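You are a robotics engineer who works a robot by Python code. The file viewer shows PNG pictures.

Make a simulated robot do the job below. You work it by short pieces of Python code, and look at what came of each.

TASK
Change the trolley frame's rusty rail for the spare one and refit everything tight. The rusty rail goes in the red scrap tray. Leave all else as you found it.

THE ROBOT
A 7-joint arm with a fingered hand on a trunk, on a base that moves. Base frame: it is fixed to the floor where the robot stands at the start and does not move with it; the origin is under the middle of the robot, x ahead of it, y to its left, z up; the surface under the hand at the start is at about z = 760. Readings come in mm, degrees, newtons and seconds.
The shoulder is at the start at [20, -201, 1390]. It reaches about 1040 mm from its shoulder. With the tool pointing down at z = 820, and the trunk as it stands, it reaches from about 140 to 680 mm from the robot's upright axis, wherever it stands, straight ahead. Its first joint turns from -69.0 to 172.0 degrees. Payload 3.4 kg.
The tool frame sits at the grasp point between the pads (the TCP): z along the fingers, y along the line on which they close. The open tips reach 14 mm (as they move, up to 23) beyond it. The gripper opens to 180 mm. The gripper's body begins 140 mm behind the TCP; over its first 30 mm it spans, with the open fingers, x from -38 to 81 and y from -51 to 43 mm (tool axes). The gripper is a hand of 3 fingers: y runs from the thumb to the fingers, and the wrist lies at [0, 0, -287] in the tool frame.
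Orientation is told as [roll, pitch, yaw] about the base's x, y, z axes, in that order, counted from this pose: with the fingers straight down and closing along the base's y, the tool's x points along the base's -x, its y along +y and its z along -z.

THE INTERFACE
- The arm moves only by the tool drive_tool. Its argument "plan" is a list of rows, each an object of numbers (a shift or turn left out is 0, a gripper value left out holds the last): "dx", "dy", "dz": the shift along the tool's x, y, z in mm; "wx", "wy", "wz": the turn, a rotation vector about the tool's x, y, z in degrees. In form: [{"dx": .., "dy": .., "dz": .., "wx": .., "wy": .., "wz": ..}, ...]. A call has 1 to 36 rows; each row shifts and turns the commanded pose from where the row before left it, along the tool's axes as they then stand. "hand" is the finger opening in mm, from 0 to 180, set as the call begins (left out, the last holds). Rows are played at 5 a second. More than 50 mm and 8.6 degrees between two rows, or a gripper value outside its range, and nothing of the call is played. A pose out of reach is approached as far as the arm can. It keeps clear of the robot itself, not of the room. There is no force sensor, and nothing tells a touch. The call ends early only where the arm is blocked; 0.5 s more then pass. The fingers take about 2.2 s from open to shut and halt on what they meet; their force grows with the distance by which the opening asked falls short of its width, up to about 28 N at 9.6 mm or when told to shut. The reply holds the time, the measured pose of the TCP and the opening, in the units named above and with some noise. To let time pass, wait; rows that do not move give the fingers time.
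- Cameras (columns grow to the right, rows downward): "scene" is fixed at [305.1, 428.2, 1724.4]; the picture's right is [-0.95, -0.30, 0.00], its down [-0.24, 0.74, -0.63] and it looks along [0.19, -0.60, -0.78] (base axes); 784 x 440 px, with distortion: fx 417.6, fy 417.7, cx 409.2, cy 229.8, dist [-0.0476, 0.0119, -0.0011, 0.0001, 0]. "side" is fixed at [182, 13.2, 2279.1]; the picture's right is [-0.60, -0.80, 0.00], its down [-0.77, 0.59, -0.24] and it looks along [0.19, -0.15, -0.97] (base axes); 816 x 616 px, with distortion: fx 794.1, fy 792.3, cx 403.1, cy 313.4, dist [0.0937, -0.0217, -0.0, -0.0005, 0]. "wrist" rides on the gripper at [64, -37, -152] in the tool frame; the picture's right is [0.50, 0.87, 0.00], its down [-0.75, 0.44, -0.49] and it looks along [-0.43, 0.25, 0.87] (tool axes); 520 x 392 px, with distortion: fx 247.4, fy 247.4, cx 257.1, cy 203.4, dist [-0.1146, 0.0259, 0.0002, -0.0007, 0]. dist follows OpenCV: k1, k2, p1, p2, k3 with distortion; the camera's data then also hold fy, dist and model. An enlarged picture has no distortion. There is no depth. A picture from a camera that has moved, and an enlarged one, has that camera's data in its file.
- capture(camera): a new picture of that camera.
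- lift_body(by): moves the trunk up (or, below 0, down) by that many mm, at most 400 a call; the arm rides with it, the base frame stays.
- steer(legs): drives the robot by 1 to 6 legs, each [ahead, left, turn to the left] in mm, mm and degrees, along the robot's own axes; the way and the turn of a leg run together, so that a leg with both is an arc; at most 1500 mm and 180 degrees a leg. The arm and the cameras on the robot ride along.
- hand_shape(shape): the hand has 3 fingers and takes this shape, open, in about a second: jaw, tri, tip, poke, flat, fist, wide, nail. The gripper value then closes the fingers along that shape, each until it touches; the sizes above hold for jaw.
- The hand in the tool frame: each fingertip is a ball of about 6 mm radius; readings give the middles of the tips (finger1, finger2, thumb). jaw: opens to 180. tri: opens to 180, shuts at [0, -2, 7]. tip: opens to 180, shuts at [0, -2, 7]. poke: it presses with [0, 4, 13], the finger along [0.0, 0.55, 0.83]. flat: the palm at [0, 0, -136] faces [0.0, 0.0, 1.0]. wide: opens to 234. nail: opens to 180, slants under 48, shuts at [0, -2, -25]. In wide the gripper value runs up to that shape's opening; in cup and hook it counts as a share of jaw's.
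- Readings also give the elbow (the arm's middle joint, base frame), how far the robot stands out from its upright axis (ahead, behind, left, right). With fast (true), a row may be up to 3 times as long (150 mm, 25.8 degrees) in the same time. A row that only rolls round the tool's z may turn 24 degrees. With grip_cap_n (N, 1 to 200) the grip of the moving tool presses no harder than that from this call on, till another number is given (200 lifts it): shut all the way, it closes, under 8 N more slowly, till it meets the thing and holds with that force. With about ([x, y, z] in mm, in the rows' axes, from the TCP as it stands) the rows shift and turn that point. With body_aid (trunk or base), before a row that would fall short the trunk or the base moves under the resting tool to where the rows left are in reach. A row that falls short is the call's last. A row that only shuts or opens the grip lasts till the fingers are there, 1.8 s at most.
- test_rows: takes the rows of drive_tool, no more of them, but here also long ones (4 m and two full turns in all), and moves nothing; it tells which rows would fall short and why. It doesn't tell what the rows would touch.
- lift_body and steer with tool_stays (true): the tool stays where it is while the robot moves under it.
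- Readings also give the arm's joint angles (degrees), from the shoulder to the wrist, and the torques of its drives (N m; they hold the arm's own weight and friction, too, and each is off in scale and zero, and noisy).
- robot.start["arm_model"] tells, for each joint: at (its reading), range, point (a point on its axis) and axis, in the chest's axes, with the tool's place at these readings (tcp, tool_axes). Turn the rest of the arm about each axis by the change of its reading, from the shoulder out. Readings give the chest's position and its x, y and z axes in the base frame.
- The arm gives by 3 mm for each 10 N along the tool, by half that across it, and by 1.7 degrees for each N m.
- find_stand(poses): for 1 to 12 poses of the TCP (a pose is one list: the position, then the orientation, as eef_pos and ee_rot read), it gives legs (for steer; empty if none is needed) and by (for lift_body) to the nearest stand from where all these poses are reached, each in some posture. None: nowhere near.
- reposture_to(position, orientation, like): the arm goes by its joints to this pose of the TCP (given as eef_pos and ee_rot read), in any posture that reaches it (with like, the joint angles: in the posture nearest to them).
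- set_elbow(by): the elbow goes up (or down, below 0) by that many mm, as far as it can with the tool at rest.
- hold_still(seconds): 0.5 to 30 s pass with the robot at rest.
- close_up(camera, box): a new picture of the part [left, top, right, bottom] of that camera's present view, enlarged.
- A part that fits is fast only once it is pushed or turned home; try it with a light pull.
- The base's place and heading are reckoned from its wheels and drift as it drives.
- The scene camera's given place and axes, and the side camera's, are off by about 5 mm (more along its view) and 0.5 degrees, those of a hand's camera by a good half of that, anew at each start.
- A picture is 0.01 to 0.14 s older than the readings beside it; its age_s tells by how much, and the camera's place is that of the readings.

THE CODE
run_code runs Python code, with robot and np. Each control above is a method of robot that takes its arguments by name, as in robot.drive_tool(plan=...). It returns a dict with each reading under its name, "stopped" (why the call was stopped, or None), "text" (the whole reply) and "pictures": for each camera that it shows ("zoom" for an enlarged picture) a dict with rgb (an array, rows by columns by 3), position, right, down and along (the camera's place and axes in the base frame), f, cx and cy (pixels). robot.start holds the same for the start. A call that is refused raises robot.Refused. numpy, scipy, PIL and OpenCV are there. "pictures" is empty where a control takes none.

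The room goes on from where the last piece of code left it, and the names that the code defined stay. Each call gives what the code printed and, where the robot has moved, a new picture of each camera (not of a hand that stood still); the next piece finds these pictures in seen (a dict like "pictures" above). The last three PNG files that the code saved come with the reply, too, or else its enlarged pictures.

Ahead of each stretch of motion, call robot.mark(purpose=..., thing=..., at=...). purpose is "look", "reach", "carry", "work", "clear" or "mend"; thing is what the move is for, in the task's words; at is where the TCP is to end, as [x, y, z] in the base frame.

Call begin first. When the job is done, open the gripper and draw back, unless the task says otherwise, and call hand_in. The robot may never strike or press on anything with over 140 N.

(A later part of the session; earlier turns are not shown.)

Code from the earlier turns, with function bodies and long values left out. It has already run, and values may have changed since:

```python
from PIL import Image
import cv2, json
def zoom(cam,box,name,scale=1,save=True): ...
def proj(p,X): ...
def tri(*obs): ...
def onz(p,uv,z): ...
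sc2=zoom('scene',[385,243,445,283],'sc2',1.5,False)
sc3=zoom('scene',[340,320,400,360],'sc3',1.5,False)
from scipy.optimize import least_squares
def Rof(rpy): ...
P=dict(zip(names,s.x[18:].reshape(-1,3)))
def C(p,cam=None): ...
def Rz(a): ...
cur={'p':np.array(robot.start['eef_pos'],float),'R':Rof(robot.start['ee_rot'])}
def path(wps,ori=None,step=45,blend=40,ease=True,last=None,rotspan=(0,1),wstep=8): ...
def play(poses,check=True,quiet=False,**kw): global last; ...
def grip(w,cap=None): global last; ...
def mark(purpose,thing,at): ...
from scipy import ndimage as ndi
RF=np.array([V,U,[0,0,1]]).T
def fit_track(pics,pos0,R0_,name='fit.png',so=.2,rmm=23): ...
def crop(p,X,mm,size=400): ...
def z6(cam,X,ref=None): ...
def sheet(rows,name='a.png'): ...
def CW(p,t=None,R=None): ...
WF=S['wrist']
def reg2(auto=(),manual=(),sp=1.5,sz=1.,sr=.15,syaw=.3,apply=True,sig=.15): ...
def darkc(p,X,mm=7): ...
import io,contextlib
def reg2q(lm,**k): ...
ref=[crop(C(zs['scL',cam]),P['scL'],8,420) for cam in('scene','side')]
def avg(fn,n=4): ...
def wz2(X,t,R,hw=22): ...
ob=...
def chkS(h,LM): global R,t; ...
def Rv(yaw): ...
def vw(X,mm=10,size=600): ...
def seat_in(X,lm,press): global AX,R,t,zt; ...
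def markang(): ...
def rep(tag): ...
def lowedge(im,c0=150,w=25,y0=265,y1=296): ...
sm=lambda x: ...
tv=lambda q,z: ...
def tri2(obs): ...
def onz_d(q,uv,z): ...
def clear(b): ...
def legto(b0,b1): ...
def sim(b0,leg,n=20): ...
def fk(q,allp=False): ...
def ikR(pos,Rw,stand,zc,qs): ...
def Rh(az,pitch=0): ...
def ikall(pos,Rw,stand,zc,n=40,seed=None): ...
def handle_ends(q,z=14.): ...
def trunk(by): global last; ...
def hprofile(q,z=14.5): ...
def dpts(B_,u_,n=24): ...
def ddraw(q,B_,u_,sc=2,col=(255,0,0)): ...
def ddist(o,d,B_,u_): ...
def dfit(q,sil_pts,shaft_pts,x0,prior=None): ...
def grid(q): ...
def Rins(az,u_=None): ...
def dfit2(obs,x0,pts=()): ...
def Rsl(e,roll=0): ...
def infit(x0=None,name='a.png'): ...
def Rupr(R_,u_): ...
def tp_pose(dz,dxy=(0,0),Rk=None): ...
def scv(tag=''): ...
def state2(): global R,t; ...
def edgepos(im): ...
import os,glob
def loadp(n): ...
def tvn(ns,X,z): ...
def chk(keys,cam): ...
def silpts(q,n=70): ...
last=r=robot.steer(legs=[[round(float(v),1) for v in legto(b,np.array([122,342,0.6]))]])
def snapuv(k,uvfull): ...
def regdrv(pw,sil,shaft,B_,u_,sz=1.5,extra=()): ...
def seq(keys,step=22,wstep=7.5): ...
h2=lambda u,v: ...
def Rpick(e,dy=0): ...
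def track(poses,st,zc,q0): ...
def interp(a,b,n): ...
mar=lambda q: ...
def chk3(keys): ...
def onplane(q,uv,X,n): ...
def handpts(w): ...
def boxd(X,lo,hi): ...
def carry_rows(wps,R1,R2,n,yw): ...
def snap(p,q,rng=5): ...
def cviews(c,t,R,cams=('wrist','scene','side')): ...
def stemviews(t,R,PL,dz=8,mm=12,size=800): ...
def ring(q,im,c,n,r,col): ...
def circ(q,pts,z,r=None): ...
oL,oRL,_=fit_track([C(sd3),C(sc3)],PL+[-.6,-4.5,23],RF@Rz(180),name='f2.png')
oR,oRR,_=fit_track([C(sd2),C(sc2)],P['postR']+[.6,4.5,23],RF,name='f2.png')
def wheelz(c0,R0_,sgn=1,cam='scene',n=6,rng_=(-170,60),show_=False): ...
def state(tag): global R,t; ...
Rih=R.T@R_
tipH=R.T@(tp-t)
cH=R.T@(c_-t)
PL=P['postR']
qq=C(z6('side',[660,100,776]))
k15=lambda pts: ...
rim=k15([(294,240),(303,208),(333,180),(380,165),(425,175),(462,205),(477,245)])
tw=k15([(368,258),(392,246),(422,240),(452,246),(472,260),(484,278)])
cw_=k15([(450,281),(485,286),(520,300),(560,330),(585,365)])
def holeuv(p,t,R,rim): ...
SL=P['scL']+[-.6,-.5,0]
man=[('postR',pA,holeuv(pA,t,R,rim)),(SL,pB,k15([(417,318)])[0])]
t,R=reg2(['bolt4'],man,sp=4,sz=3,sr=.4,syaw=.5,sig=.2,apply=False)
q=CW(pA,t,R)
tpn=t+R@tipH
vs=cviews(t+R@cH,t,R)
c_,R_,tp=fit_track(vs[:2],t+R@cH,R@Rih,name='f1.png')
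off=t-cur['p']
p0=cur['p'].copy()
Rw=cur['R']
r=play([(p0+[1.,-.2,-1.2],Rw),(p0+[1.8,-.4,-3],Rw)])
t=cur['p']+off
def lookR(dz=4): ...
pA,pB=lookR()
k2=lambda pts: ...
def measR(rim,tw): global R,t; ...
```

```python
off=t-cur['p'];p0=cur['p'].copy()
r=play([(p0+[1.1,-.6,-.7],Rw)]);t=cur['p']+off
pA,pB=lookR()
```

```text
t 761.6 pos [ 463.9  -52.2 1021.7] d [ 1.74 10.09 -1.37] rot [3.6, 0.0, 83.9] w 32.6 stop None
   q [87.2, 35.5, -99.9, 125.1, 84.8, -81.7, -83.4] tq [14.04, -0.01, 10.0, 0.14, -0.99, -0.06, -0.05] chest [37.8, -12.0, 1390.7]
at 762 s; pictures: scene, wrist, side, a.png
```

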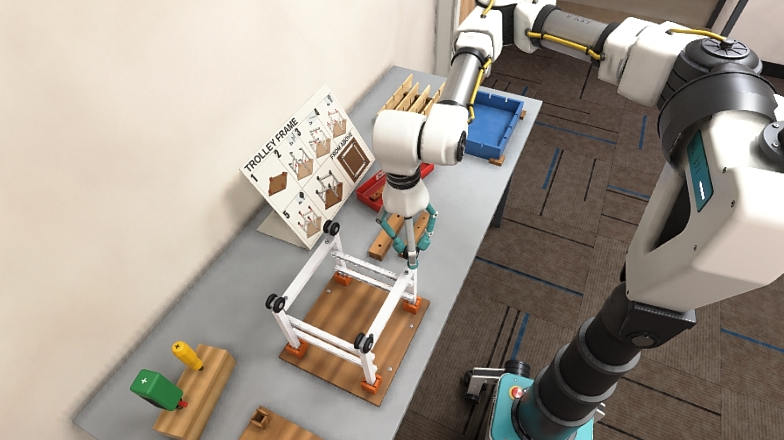

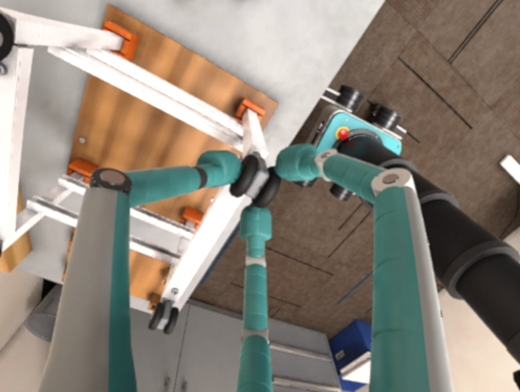

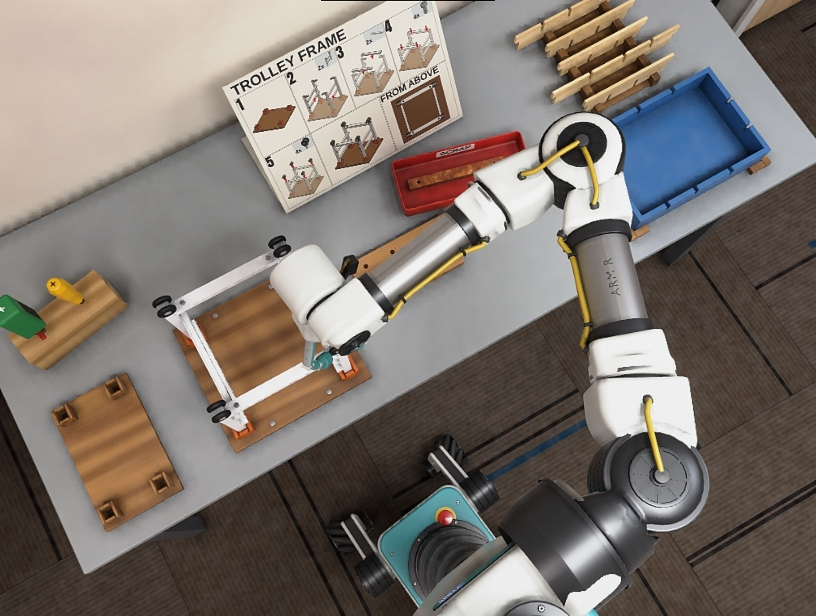

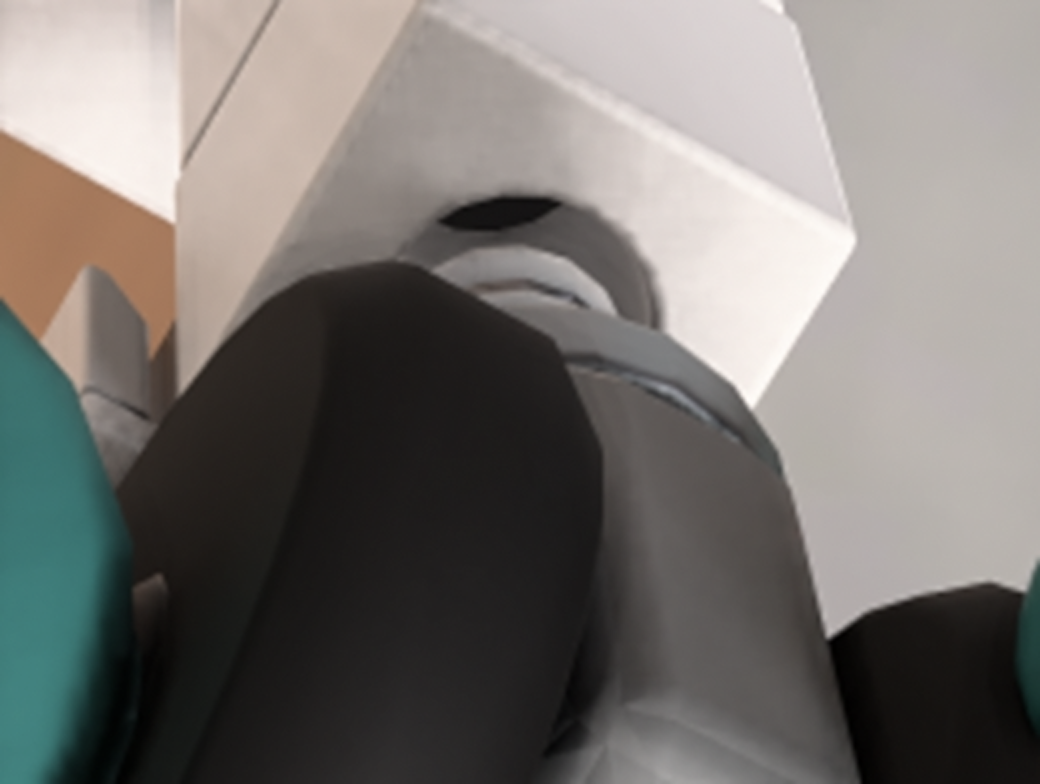

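```python
measR([(400,255),(438,221),(475,201),(520,194),(570,200),(620,229),(652,275),(664,325)],[(435,268),(468,251),(513,245),(555,254),(590,277),(617,312)])
q=CW(pA,t,R);tz=(t+R@tipH)[2]+.3;print('collar',circ(q,k2([(540,302),(590,309),(650,329),(715,370),(760,420)]),tz+16.1,6.8),last['fingertips'])
vs=cviews(t+R@cH,t,R,('wrist',));c_,R_,tp=fit_track(vs,t+R@cH,R@Rih,name='f1.png',so=.05);print('in tool',R.T@(c_-t),c_-PL)
```

```text
reg [-0.08  0.58 -0.05  0.03  0.09  0.04] res [ 0.02  0.02 -0.03 -0.03] -> [ 461.1   -61.25 1019.04] [ 3.37 -0.1  82.98]
[ 461.1   -61.25 1019.04] 0.5668196786579074 (array([-0.04,  0.02]), 4.45, np.float64(0.07)) (array([0.34, 0.4 ]), 3.6, np.float64(0.06))
collar (array([-0.04, -0.05]), 6.8, np.float64(0.11)) [[19.1, 11.1, 6.3], [-19.0, 11.1, 6.4], [-0.6, -16.7, 5.9]]
centre [ 460.89  -61.81 1013.2 ] rot [1.21 0.1  0.12] tip [460.3  -65.41 973.01] axis [ 0.   -0.02  1.  ] offs [-0. -0.] med 0.05 n [(214, 222)]
in tool [ 0.59 -0.21  5.83] [ 0.75  4.45 40.17]
at 762 s; pictures: f1.png
```

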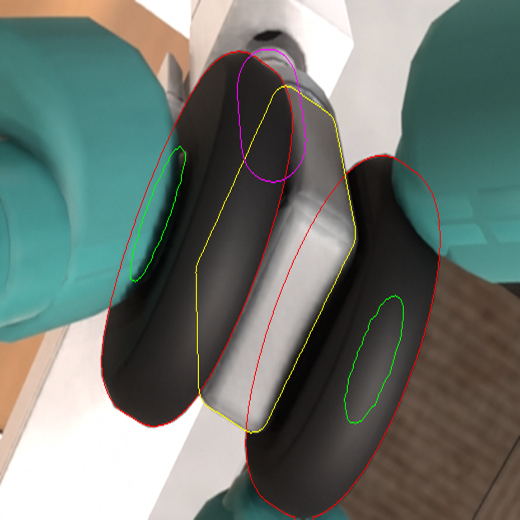

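```python
off=t-cur['p'];p0=cur['p'].copy();mark('work','press the right caster home in its post',t-[0,0,21])
def stateR(tag):
    global t,R
    sv_=cur['p'].copy();g=sv_+off;g[2]=max(g[2],1000.5);cur['p']=g
    c=proj(CW(WF,g,R),SL);pB=zoom('wrist',[c[0]-22,c[1]-16.6,c[0]+22,c[1]+16.6],'tmp',1,False)
    gy=pB['rgb'].astype(np.float32).mean(2);res=cv2.matchTemplate(gy,TPL,cv2.TM_CCOEFF_NORMED);_,mx,_,lc=cv2.minMaxLoc(res);uv=np.array(lc)+TPC
    t,R=reg2q(['bolt4'],manual=[(SL,pB,uv)],sp=1,sz=3,sr=.1,syaw=.1,sig=.2);cur['p']=sv_
    w=CW(wz2(t+R@cH+[0,0,-5],t,R,40),t,R)
    with contextlib.redirect_stdout(io.StringIO()): c,R__,_=fit_track([w],t+R@cH,R@Rih,name='f1.png',so=.05)
    print(tag,'cmd z',(cur['p']+off)[2].round(1),'true',t.round(2),'read dz',round(last['eef_pos'][2]-cur['p'][2],1),'match',round(mx,2),'wheel',c.round(2),'in tool',(R.T@(c-t)).round(2),'tips',last['fingertips'],'tq',last['joint torques'][:4])
    return crop(C(avg(lambda:z6('scene',PL+[0,0,25]),4)),PL+[0,0,25],28,500)['rgb']
uv0=proj(CW(pB,t,R),SL);x0,y0=int(uv0[0])-50,int(uv0[1])-62;TPL=pB['rgb'].astype(np.float32).mean(2)[y0:y0+95,x0:x0+110];TPC=uv0-[x0,y0]
ims=[stateR('above')]
r=play([(p0+[-.1,y,z],Rw) for y,z in((-.4,-.8),(-.6,-2.2),(-.7,-4.2),(-.7,-6.6),(-.7,-9),(-.7,-10.6))]);ims.append(stateR('in'))
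sheet([ims+[crop(C(sc2),PL+[0,.5,25],28,500)['rgb']]],'a.png')
```

```text
above cmd z 1019.0 true [ 460.92  -60.89 1018.78] read dz -1.4 match 1.0 wheel [ 460.72  -61.46 1012.96] in tool [ 0.59 -0.21  5.81] tips [[19.1, 11.1, 6.3], [-19.0, 11.1, 6.4], [-0.6, -16.7, 5.9]] tq [14.04, -0.01, 10.0, 0.14]
t 763.5 pos [ 465.1  -52.8 1012.2] d [ 3.04 10.19 -0.27] rot [3.6, 0.0, 83.9] w 32.2 stop None
   q [86.9, 35.3, -101.3, 124.9, 83.8, -80.5, -83.3] tq [13.94, 0.12, 9.64, 1.0, -1.0, -0.1, -0.02] chest [37.8, -12.0, 1391.0]
in cmd z 1008.4 true [ 460.53  -61.11 1009.29] read dz -0.3 match 0.99 wheel [ 460.58  -61.63 1002.97] in tool [ 0.52 -0.48  6.31] tips [[19.1, 11.1, 6.3], [-19.0, 11.1, 6.4], [-0.2, -17.8, 5.9]] tq [13.94, 0.12, 9.64, 1.0]
at 764 s; pictures: scene, wrist, side, f1.png, a.png
```

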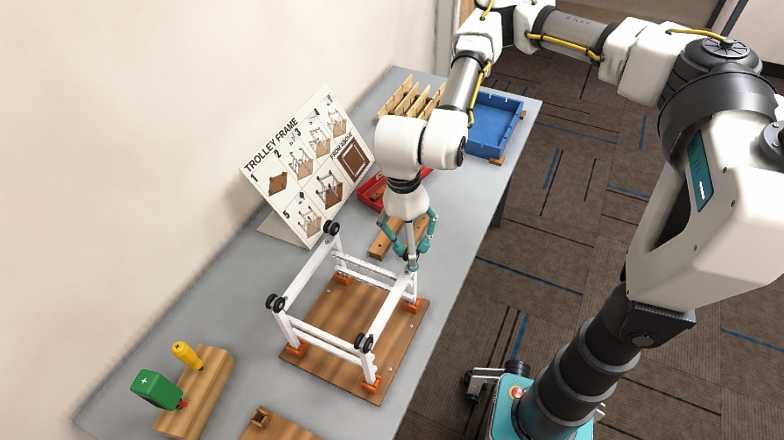

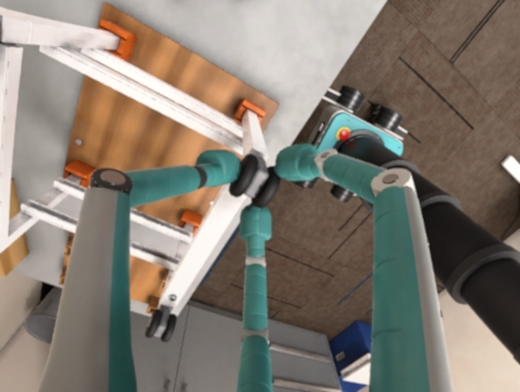

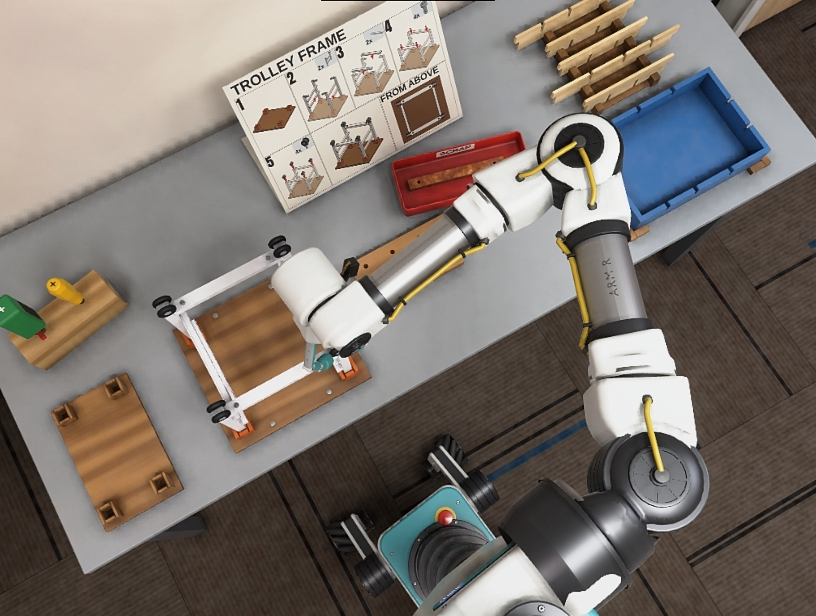

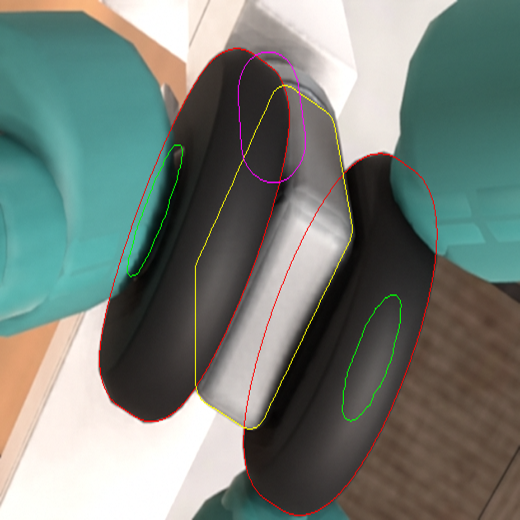

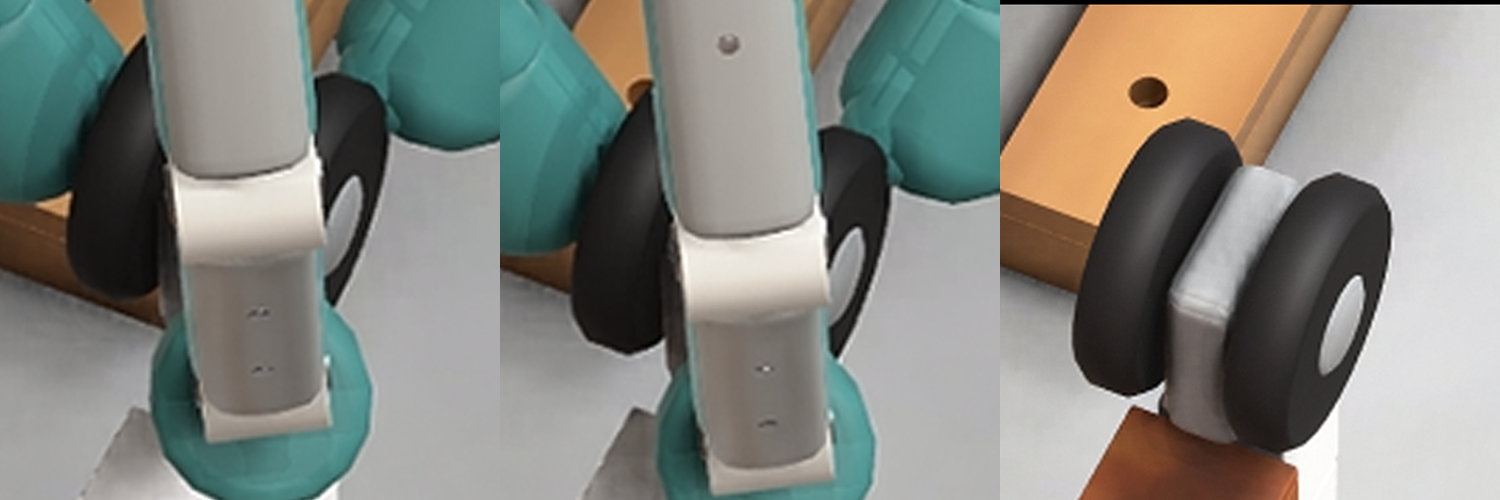

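```python
p0=cur['p'].copy()
play([(p0+[0,-.2,z],Rw) for z in(-2,-4.5,-7,-9,-10.7,-12.2,-13.4)],quiet=True);ims.append(stateR('press'))
sheet([ims[-2:]+[crop(C(sc2),PL+[0,.5,25],28,500)['rgb']]],'a.png');os.remove('f1.png')
```

```text
press cmd z 995.0 true [460.88 -61.27 998.99] read dz 2.8 match 0.94 wheel [460.21 -61.73 994.03] in tool [0.55 0.32 4.99] tips [[19.1, 11.1, 6.3], [-18.5, 12.3, 5.5], [-0.3, -17.4, 6.4]] tq [11.77, 0.32, 7.01, -0.76]
at 765 s; pictures: scene, wrist, side, a.png
```

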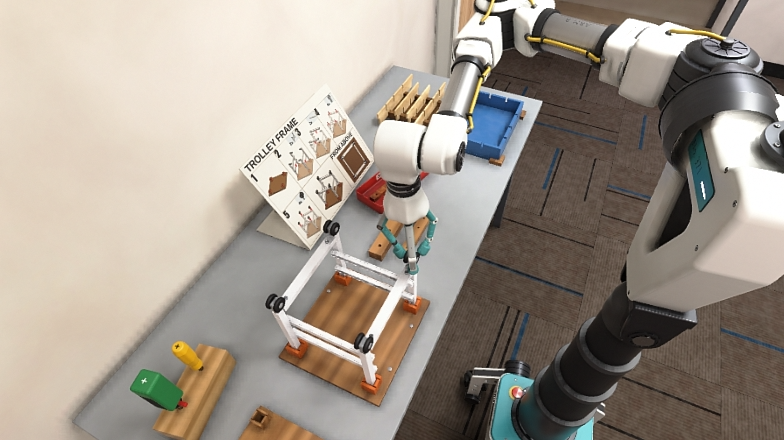

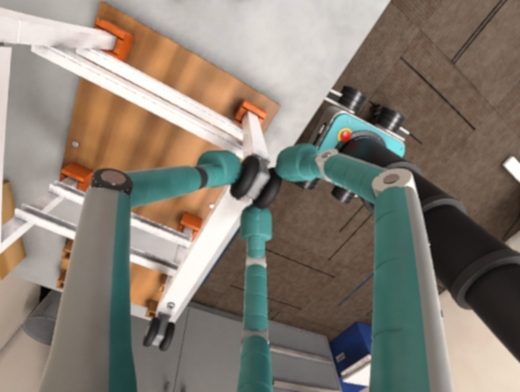

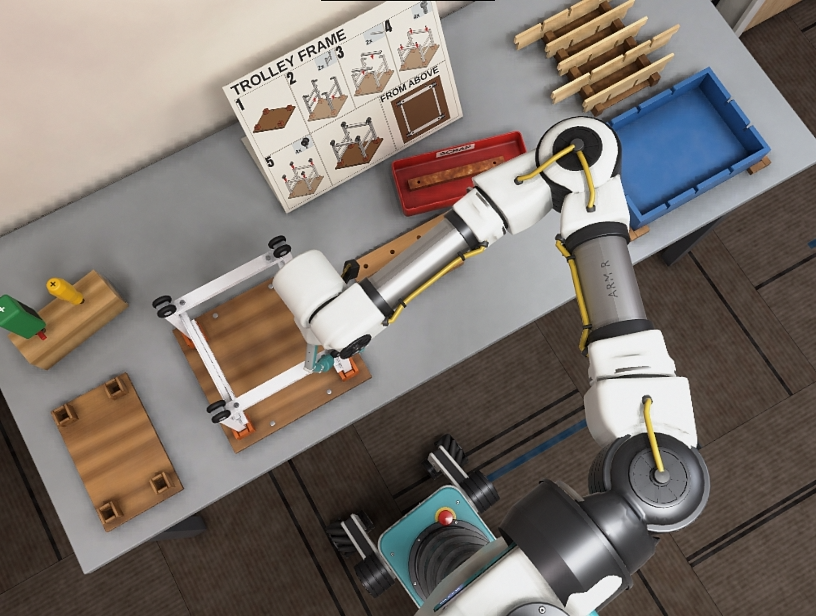

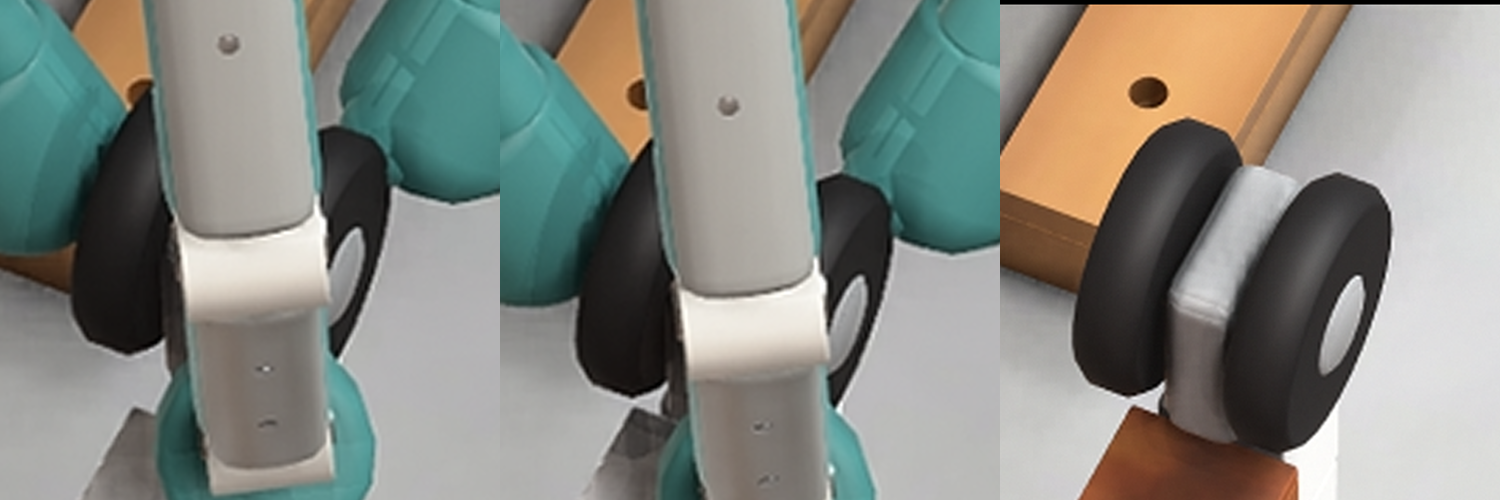

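```python
p0=cur['p'].copy()
play([(p0+[0,0,z],Rw) for z in(2.6,5.2,7.2,8.7,9.7)],quiet=True);ims.append(stateR('pull'))
sheet([ims[-2:]+[crop(C(sc2),PL+[0,.5,25],28,500)['rgb']]],'a.png');os.remove('f1.png')
```

```text
pull cmd z 1004.7 true [ 460.67  -62.53 1002.  ] read dz -3.7 match 0.95 wheel [460.76 -62.68 994.75] in tool [ 0.15 -0.49  7.23] tips [[18.0, 11.6, 6.8], [-18.5, 12.3, 5.5], [-0.1, -17.9, 6.4]] tq [16.25, -0.55, 11.69, 1.94]
at 767 s; pictures: scene, wrist, side, a.png
```

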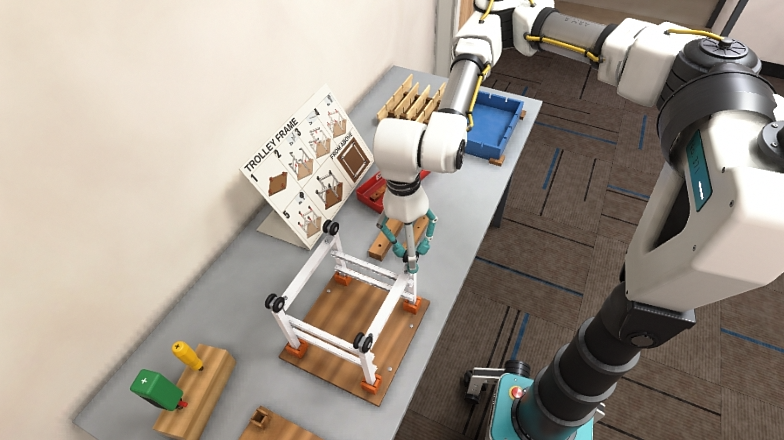

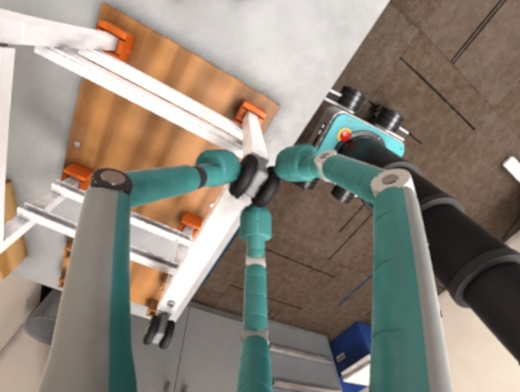

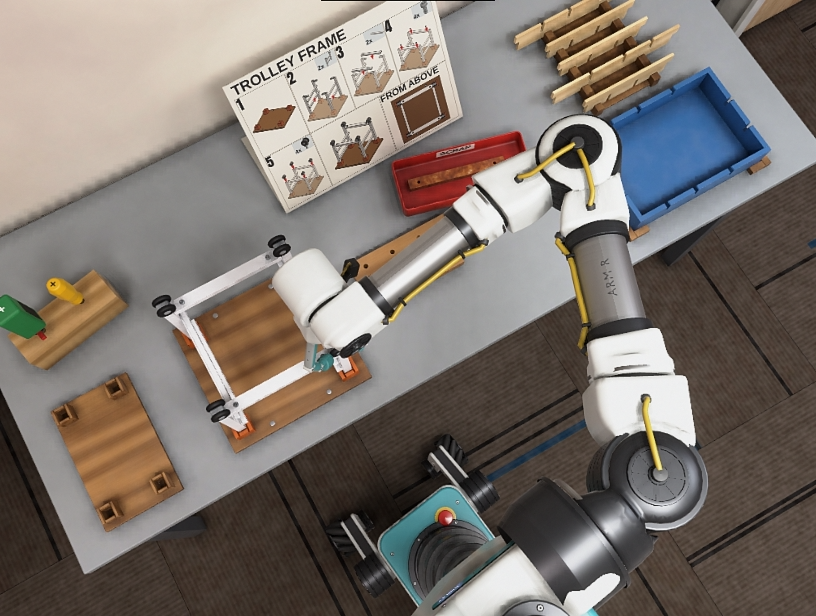

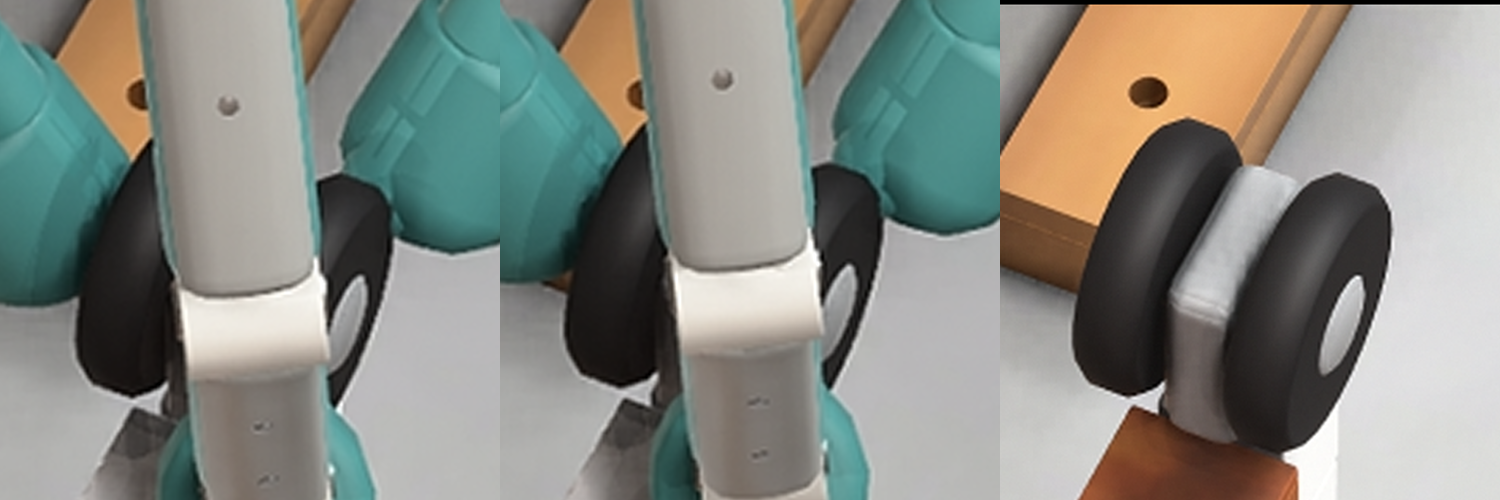

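```python
p0=cur['p'].copy()
play([(p0+[0,0,z],Rw) for z in(-1.5,-3.2,-4.8,-5.6)],quiet=True);ims.append(stateR('down'));os.remove('f1.png')
sheet([ims[-3:]],'a.png')
```

```text
down cmd z 999.1 true [ 460.41  -61.65 1000.4 ] read dz 0.0 match 0.96 wheel [460.41 -61.92 994.36] in tool [ 0.28 -0.38  6.02] tips [[19.2, 11.4, 6.0], [-18.9, 11.2, 5.5], [-0.1, -17.9, 6.4]] tq [13.26, 1.51, 8.62, 0.26]
at 769 s; pictures: scene, wrist, side, a.png
```

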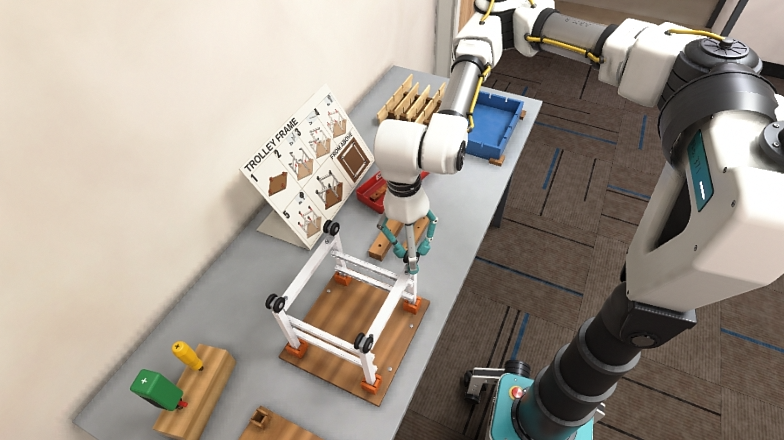

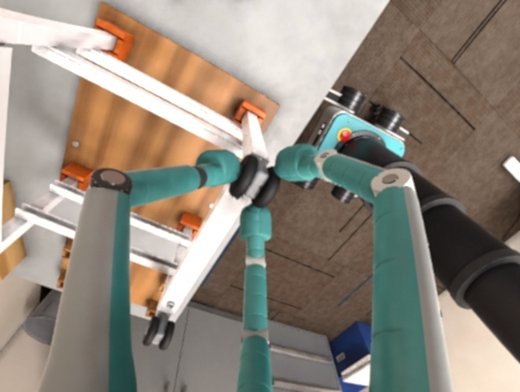

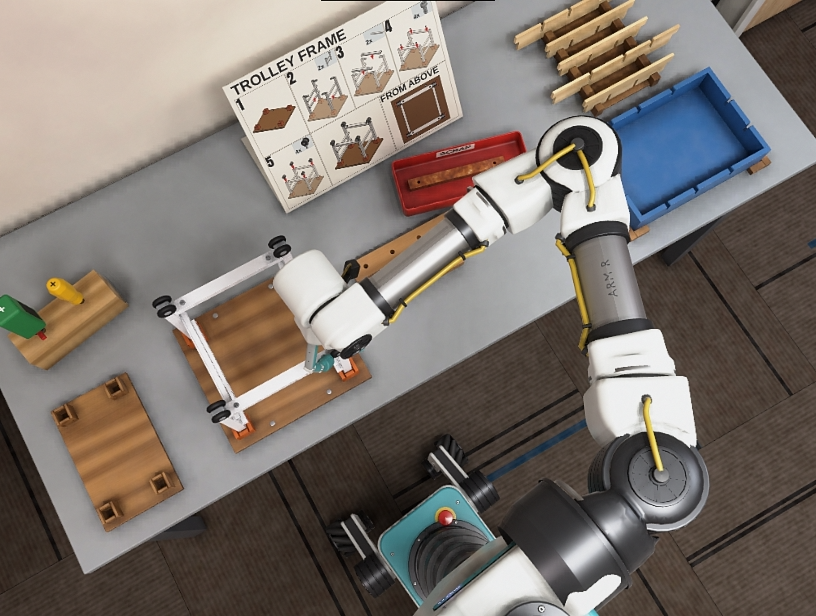

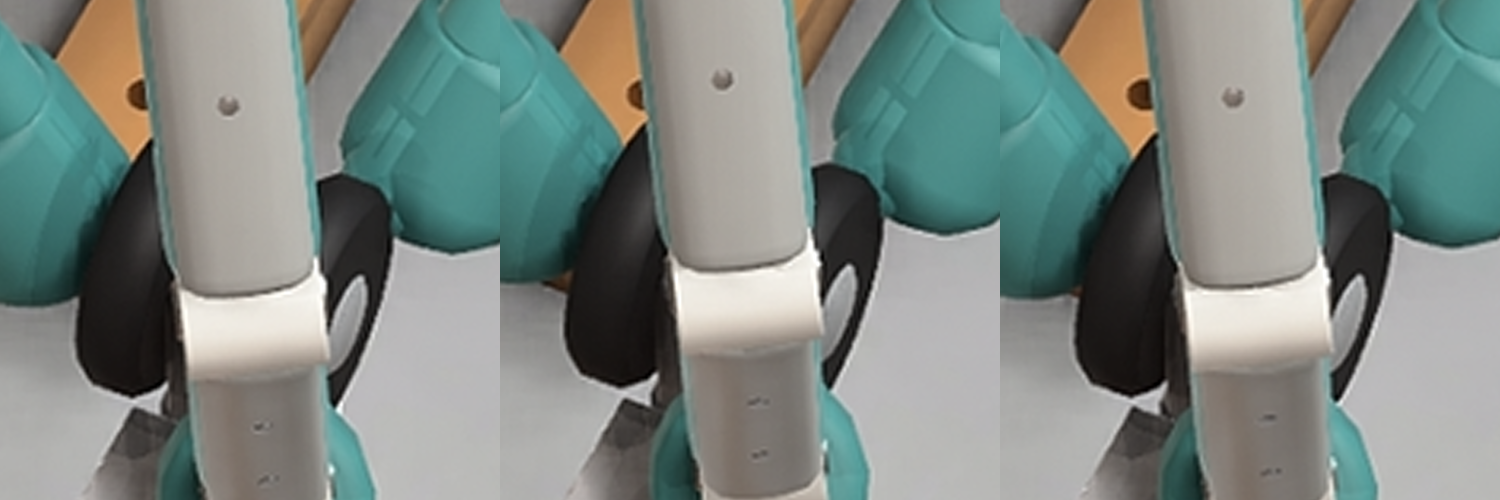

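```python
cur['p']=cur['p']+off;p0=cur['p'].copy();pe=np.array([420,-300,1110.])
mark('clear','let go of the right caster and draw back',pe)
grip(52)
ps=path([p0+[0,0,80],pe],Rof([0,0,70]),step=38,blend=35,rotspan=(.2,1));r=play(ps,hand=70)
nR,_,_=fit_track([C(avg(lambda:z6(cam,oR),4)) for cam in('side','scene')],oR,RF,name='f1.png');print('right caster now - before',nR-oR)
nL,_,_=fit_track([C(avg(lambda:z6(cam,oL),4)) for cam in('side','scene')],oL,RF@Rz(180),name='f2.png');print('left caster now - before',nL-oL)
os.remove('f1.png');os.remove('f2.png')
now={k:C(avg(lambda:z6('scene',P[k]+[0,0,10]),4)) for k in('scR','scL')}
sheet([[crop(C(sc2),P['postR']+[2,14,12],36,620)['rgb'],crop(now['scR'],P['postR']+[2,14,12],36,620)['rgb']],[crop(C(sc3),P['postL']+[-2,-14,12],36,620)['rgb'],crop(now['scL'],P['postL']+[-2,-14,12],36,620)['rgb']]],'a.png')
s1=np.mean([robot.capture(camera='side')['pictures']['side']['rgb'] for _ in range(3)],0).astype(np.uint8);s0=robot.start['pictures']['side']['rgb']
g=lambda im:cv2.GaussianBlur(im.astype(np.float32),(0,0),1);d=np.abs(g(s1)*np.median(g(s0)/(g(s1)+1))-g(s0)).max(2)
sheet([[s1,np.repeat(np.clip(d*4,0,255).astype(np.uint8)[...,None],3,2)]],'b.png')
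```

```text
t 770.0 pos [ 463.5  -55.4 1000.9] d [2.5  6.75 1.76] rot [3.6, 0.0, 83.9] w 51.2 stop None
   q [85.8, 35.3, -101.8, 124.5, 82.4, -80.1, -83.4] tq [14.39, 0.27, 9.79, 0.88, -0.98, -0.1, -0.03] chest [37.5, -12.7, 1391.2]
   tips [[27.8, 15.8, 8.3], [-28.0, 16.1, 7.6], [0.1, -31.9, 6.8]]
t 772.7 pos [ 428.8 -293.1 1114.6] d [8.8 6.9 4.6] rot [0.0, 0.1, 71.1] w 69.0 stop None
   q [98.1, 74.5, -95.6, 139.9, 92.9, -90.1, -95.0] tq [7.62, -1.73, 8.71, -0.86, -1.15, -0.18, -0.03] chest [34.8, -15.5, 1388.3]
centre [460.81 -62.44 995.95] rot [-0.38  0.21  0.06] tip [460.05 -67.15 955.88] axis [0.   0.01 1.  ] offs [ 0.01 -0.03  0.01  0.02] med 0.07 n [(260, 300), (257, 300)]
right caster now - before [-0.33 -0.3   0.3 ]
centre [488.76 148.88 995.99] rot [ 1.1  -0.36 -0.35] tip [489.02 152.6  955.81] axis [0.01 0.02 1.  ] offs [ 0.04 -0.03 -0.01  0.04] med 0.07 n [(260, 300), (296, 300)]
left caster now - before [-0.18  0.42  0.12]
at 773 s; pictures: scene, wrist, side, a.png, b.png
```

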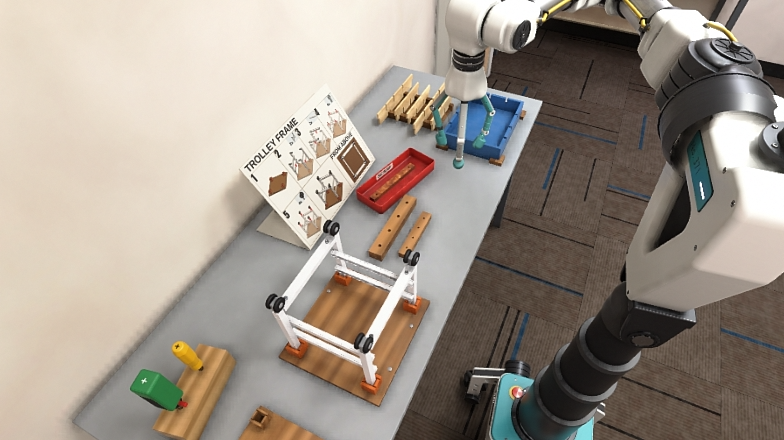

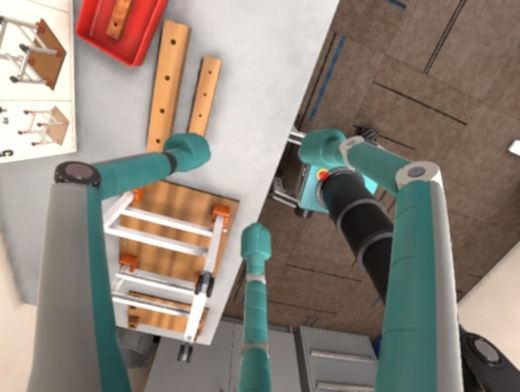

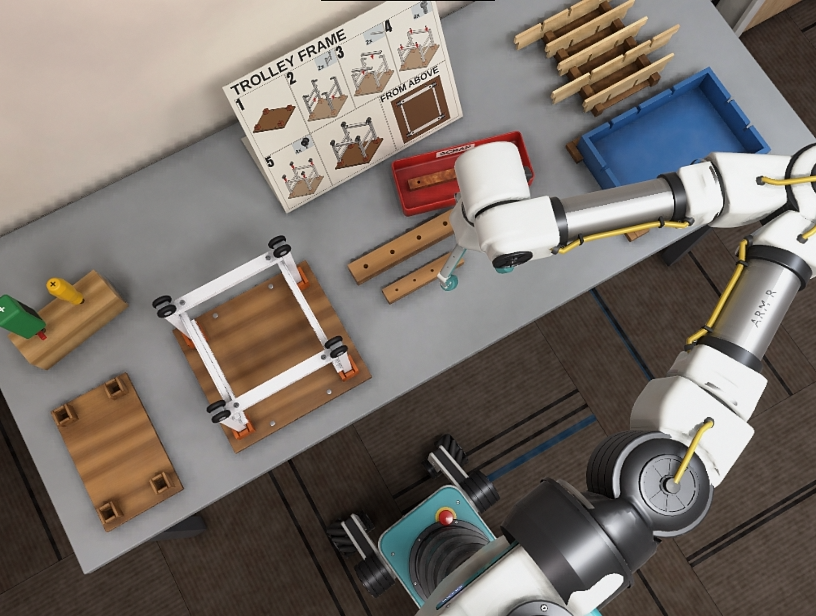

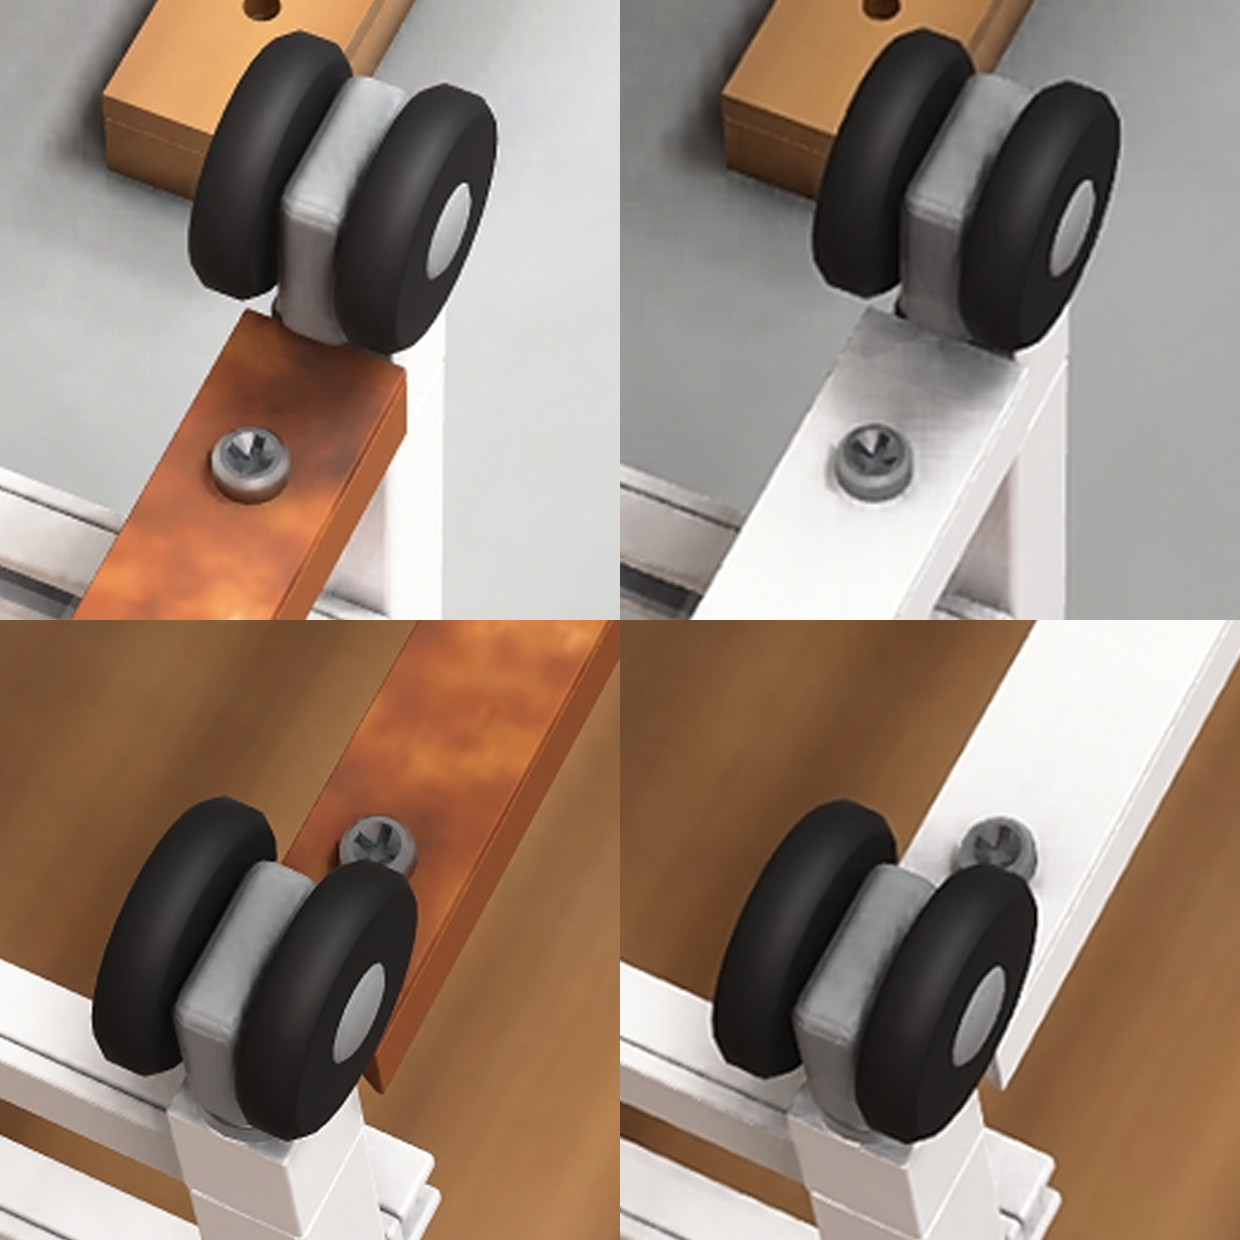

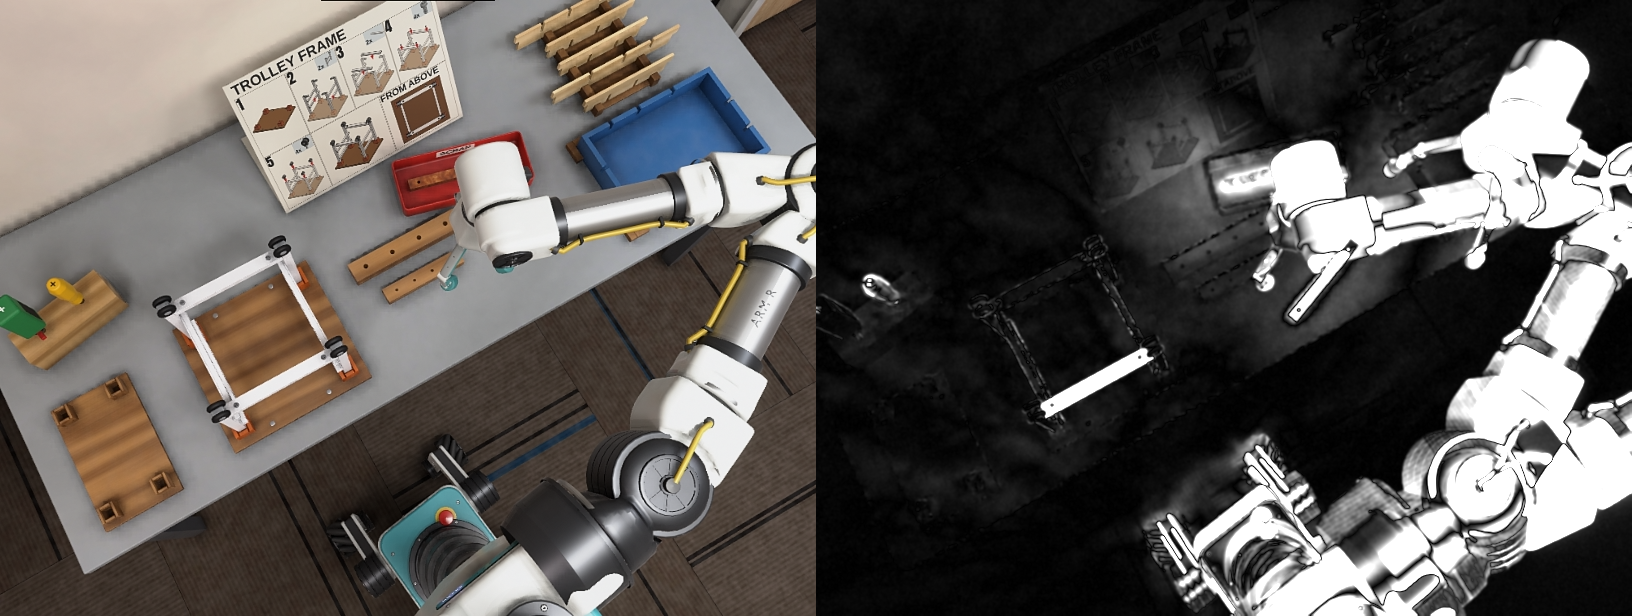

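```python
qa=C(avg(lambda:z6('scene',[848,290,960]),4));qb=C(avg(lambda:z6('side',[848,290,960]),4))
oa=darkc(qa,P['ytop']+[2,0,0],9);ob=darkc(qb,P['ytop']+[0,-2,0],9);print('yellow top',tri((oa[0],oa[1]),(ob[0],ob[1])),P['ytop'])
def whitec(q):
    z=crop(q,P['gtop'],10,300);m=z['rgb'].min(2)>190;return z,np.array(ndi.center_of_mass(m))[::-1]
print('green top',tri(whitec(qa),whitec(qb)),P['gtop'])
tr_=C(avg(lambda:z6('scene',[690,-400,775]),3))
sheet([[cv2.resize(qa['rgb'],(900,508)),cv2.resize(tr_['rgb'],(900,508))]],'a.png')
ref={k:C(avg(lambda:z6('scene',P[k]),8)) for k in('scR','scL','scFR','scFL')}
sheet([[crop(ref[k],P[k]-[0,0,2],8,450)['rgb'] for k in('scR','scL','scFR','scFL')]],'b.png')
print(last['gripper_width'],last['eef_pos'])
```

```text
Traceback (most recent call last):
  File "code421", line 2, in <module>
    oa=darkc(qa,P['ytop']+[2,0,0],9);ob=darkc(qb,P['ytop']+[0,-2,0],9);print('yellow top',tri((oa[0],oa[1]),(ob[0],ob[1])),P['ytop'])
  File "code83", line 4, in darkc
    l,n=ndi.label(hole);k=np.argmax(np.bincount(l.ravel())[1:])+1;reg=ndi.binary_dilation(l==k,iterations=6);g=im[...,0];lo=np.percentile(g[l==k],30);hi=np.median(g[reg&yel])
                          ~~~~~~~~~^^^^^^^^^^^^^^^^^^^^^^^^^^^^
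ValueError: attempt to get argmax of an empty sequence
at 773 s; pictures: 3890_zoom.png, 3891_zoom.png, 3892_zoom.png
```

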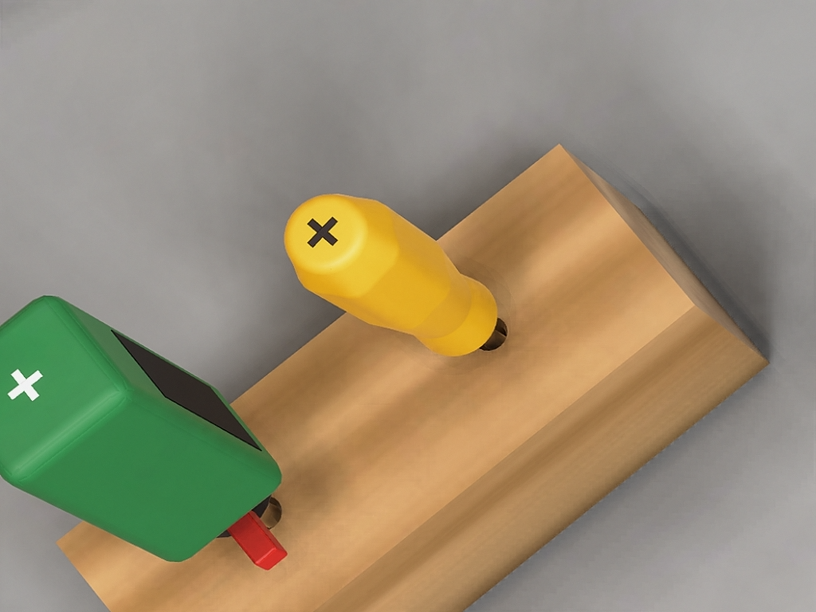

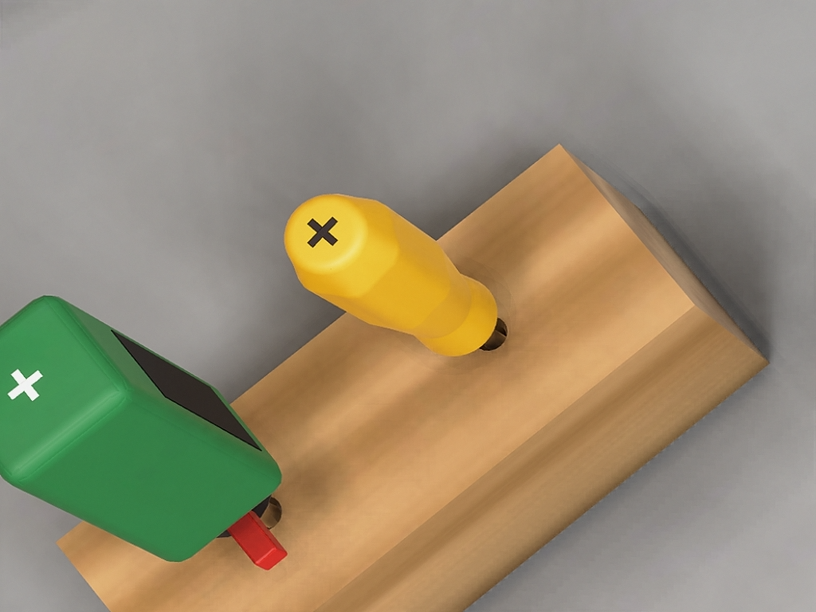

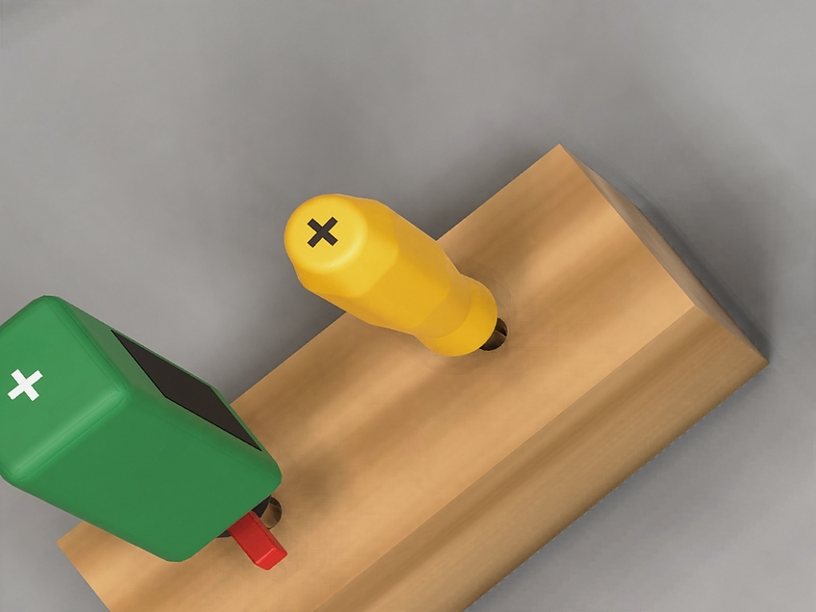

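```python
print('yellow top moved',onz(qb,np.array([322.5,232.]),P['ytop'][2])-P['ytop'],'green top moved',onz(qb,np.array([25,385.]),P['gtop'][2])-P['gtop'])
tr_=C(avg(lambda:z6('scene',[690,-400,775]),3))
sheet([[cv2.resize(qa['rgb'],(900,508)),cv2.resize(tr_['rgb'],(900,508))]],'a.png')
ref={k:C(avg(lambda:z6('scene',P[k]),8)) for k in('scR','scL','scFR','scFL')}
sheet([[crop(ref[k],P[k]-[0,0,2],8,450)['rgb'] for k in('scR','scL','scFR','scFL')]],'b.png')
print(last['gripper_width'],last['eef_pos'])
```

```text
yellow top moved [-2.57  3.33  0.  ] green top moved [-0.1  -0.57  0.  ]
69.0 [428.8, -293.1, 1114.6]
at 773 s; pictures: a.png, b.png
```

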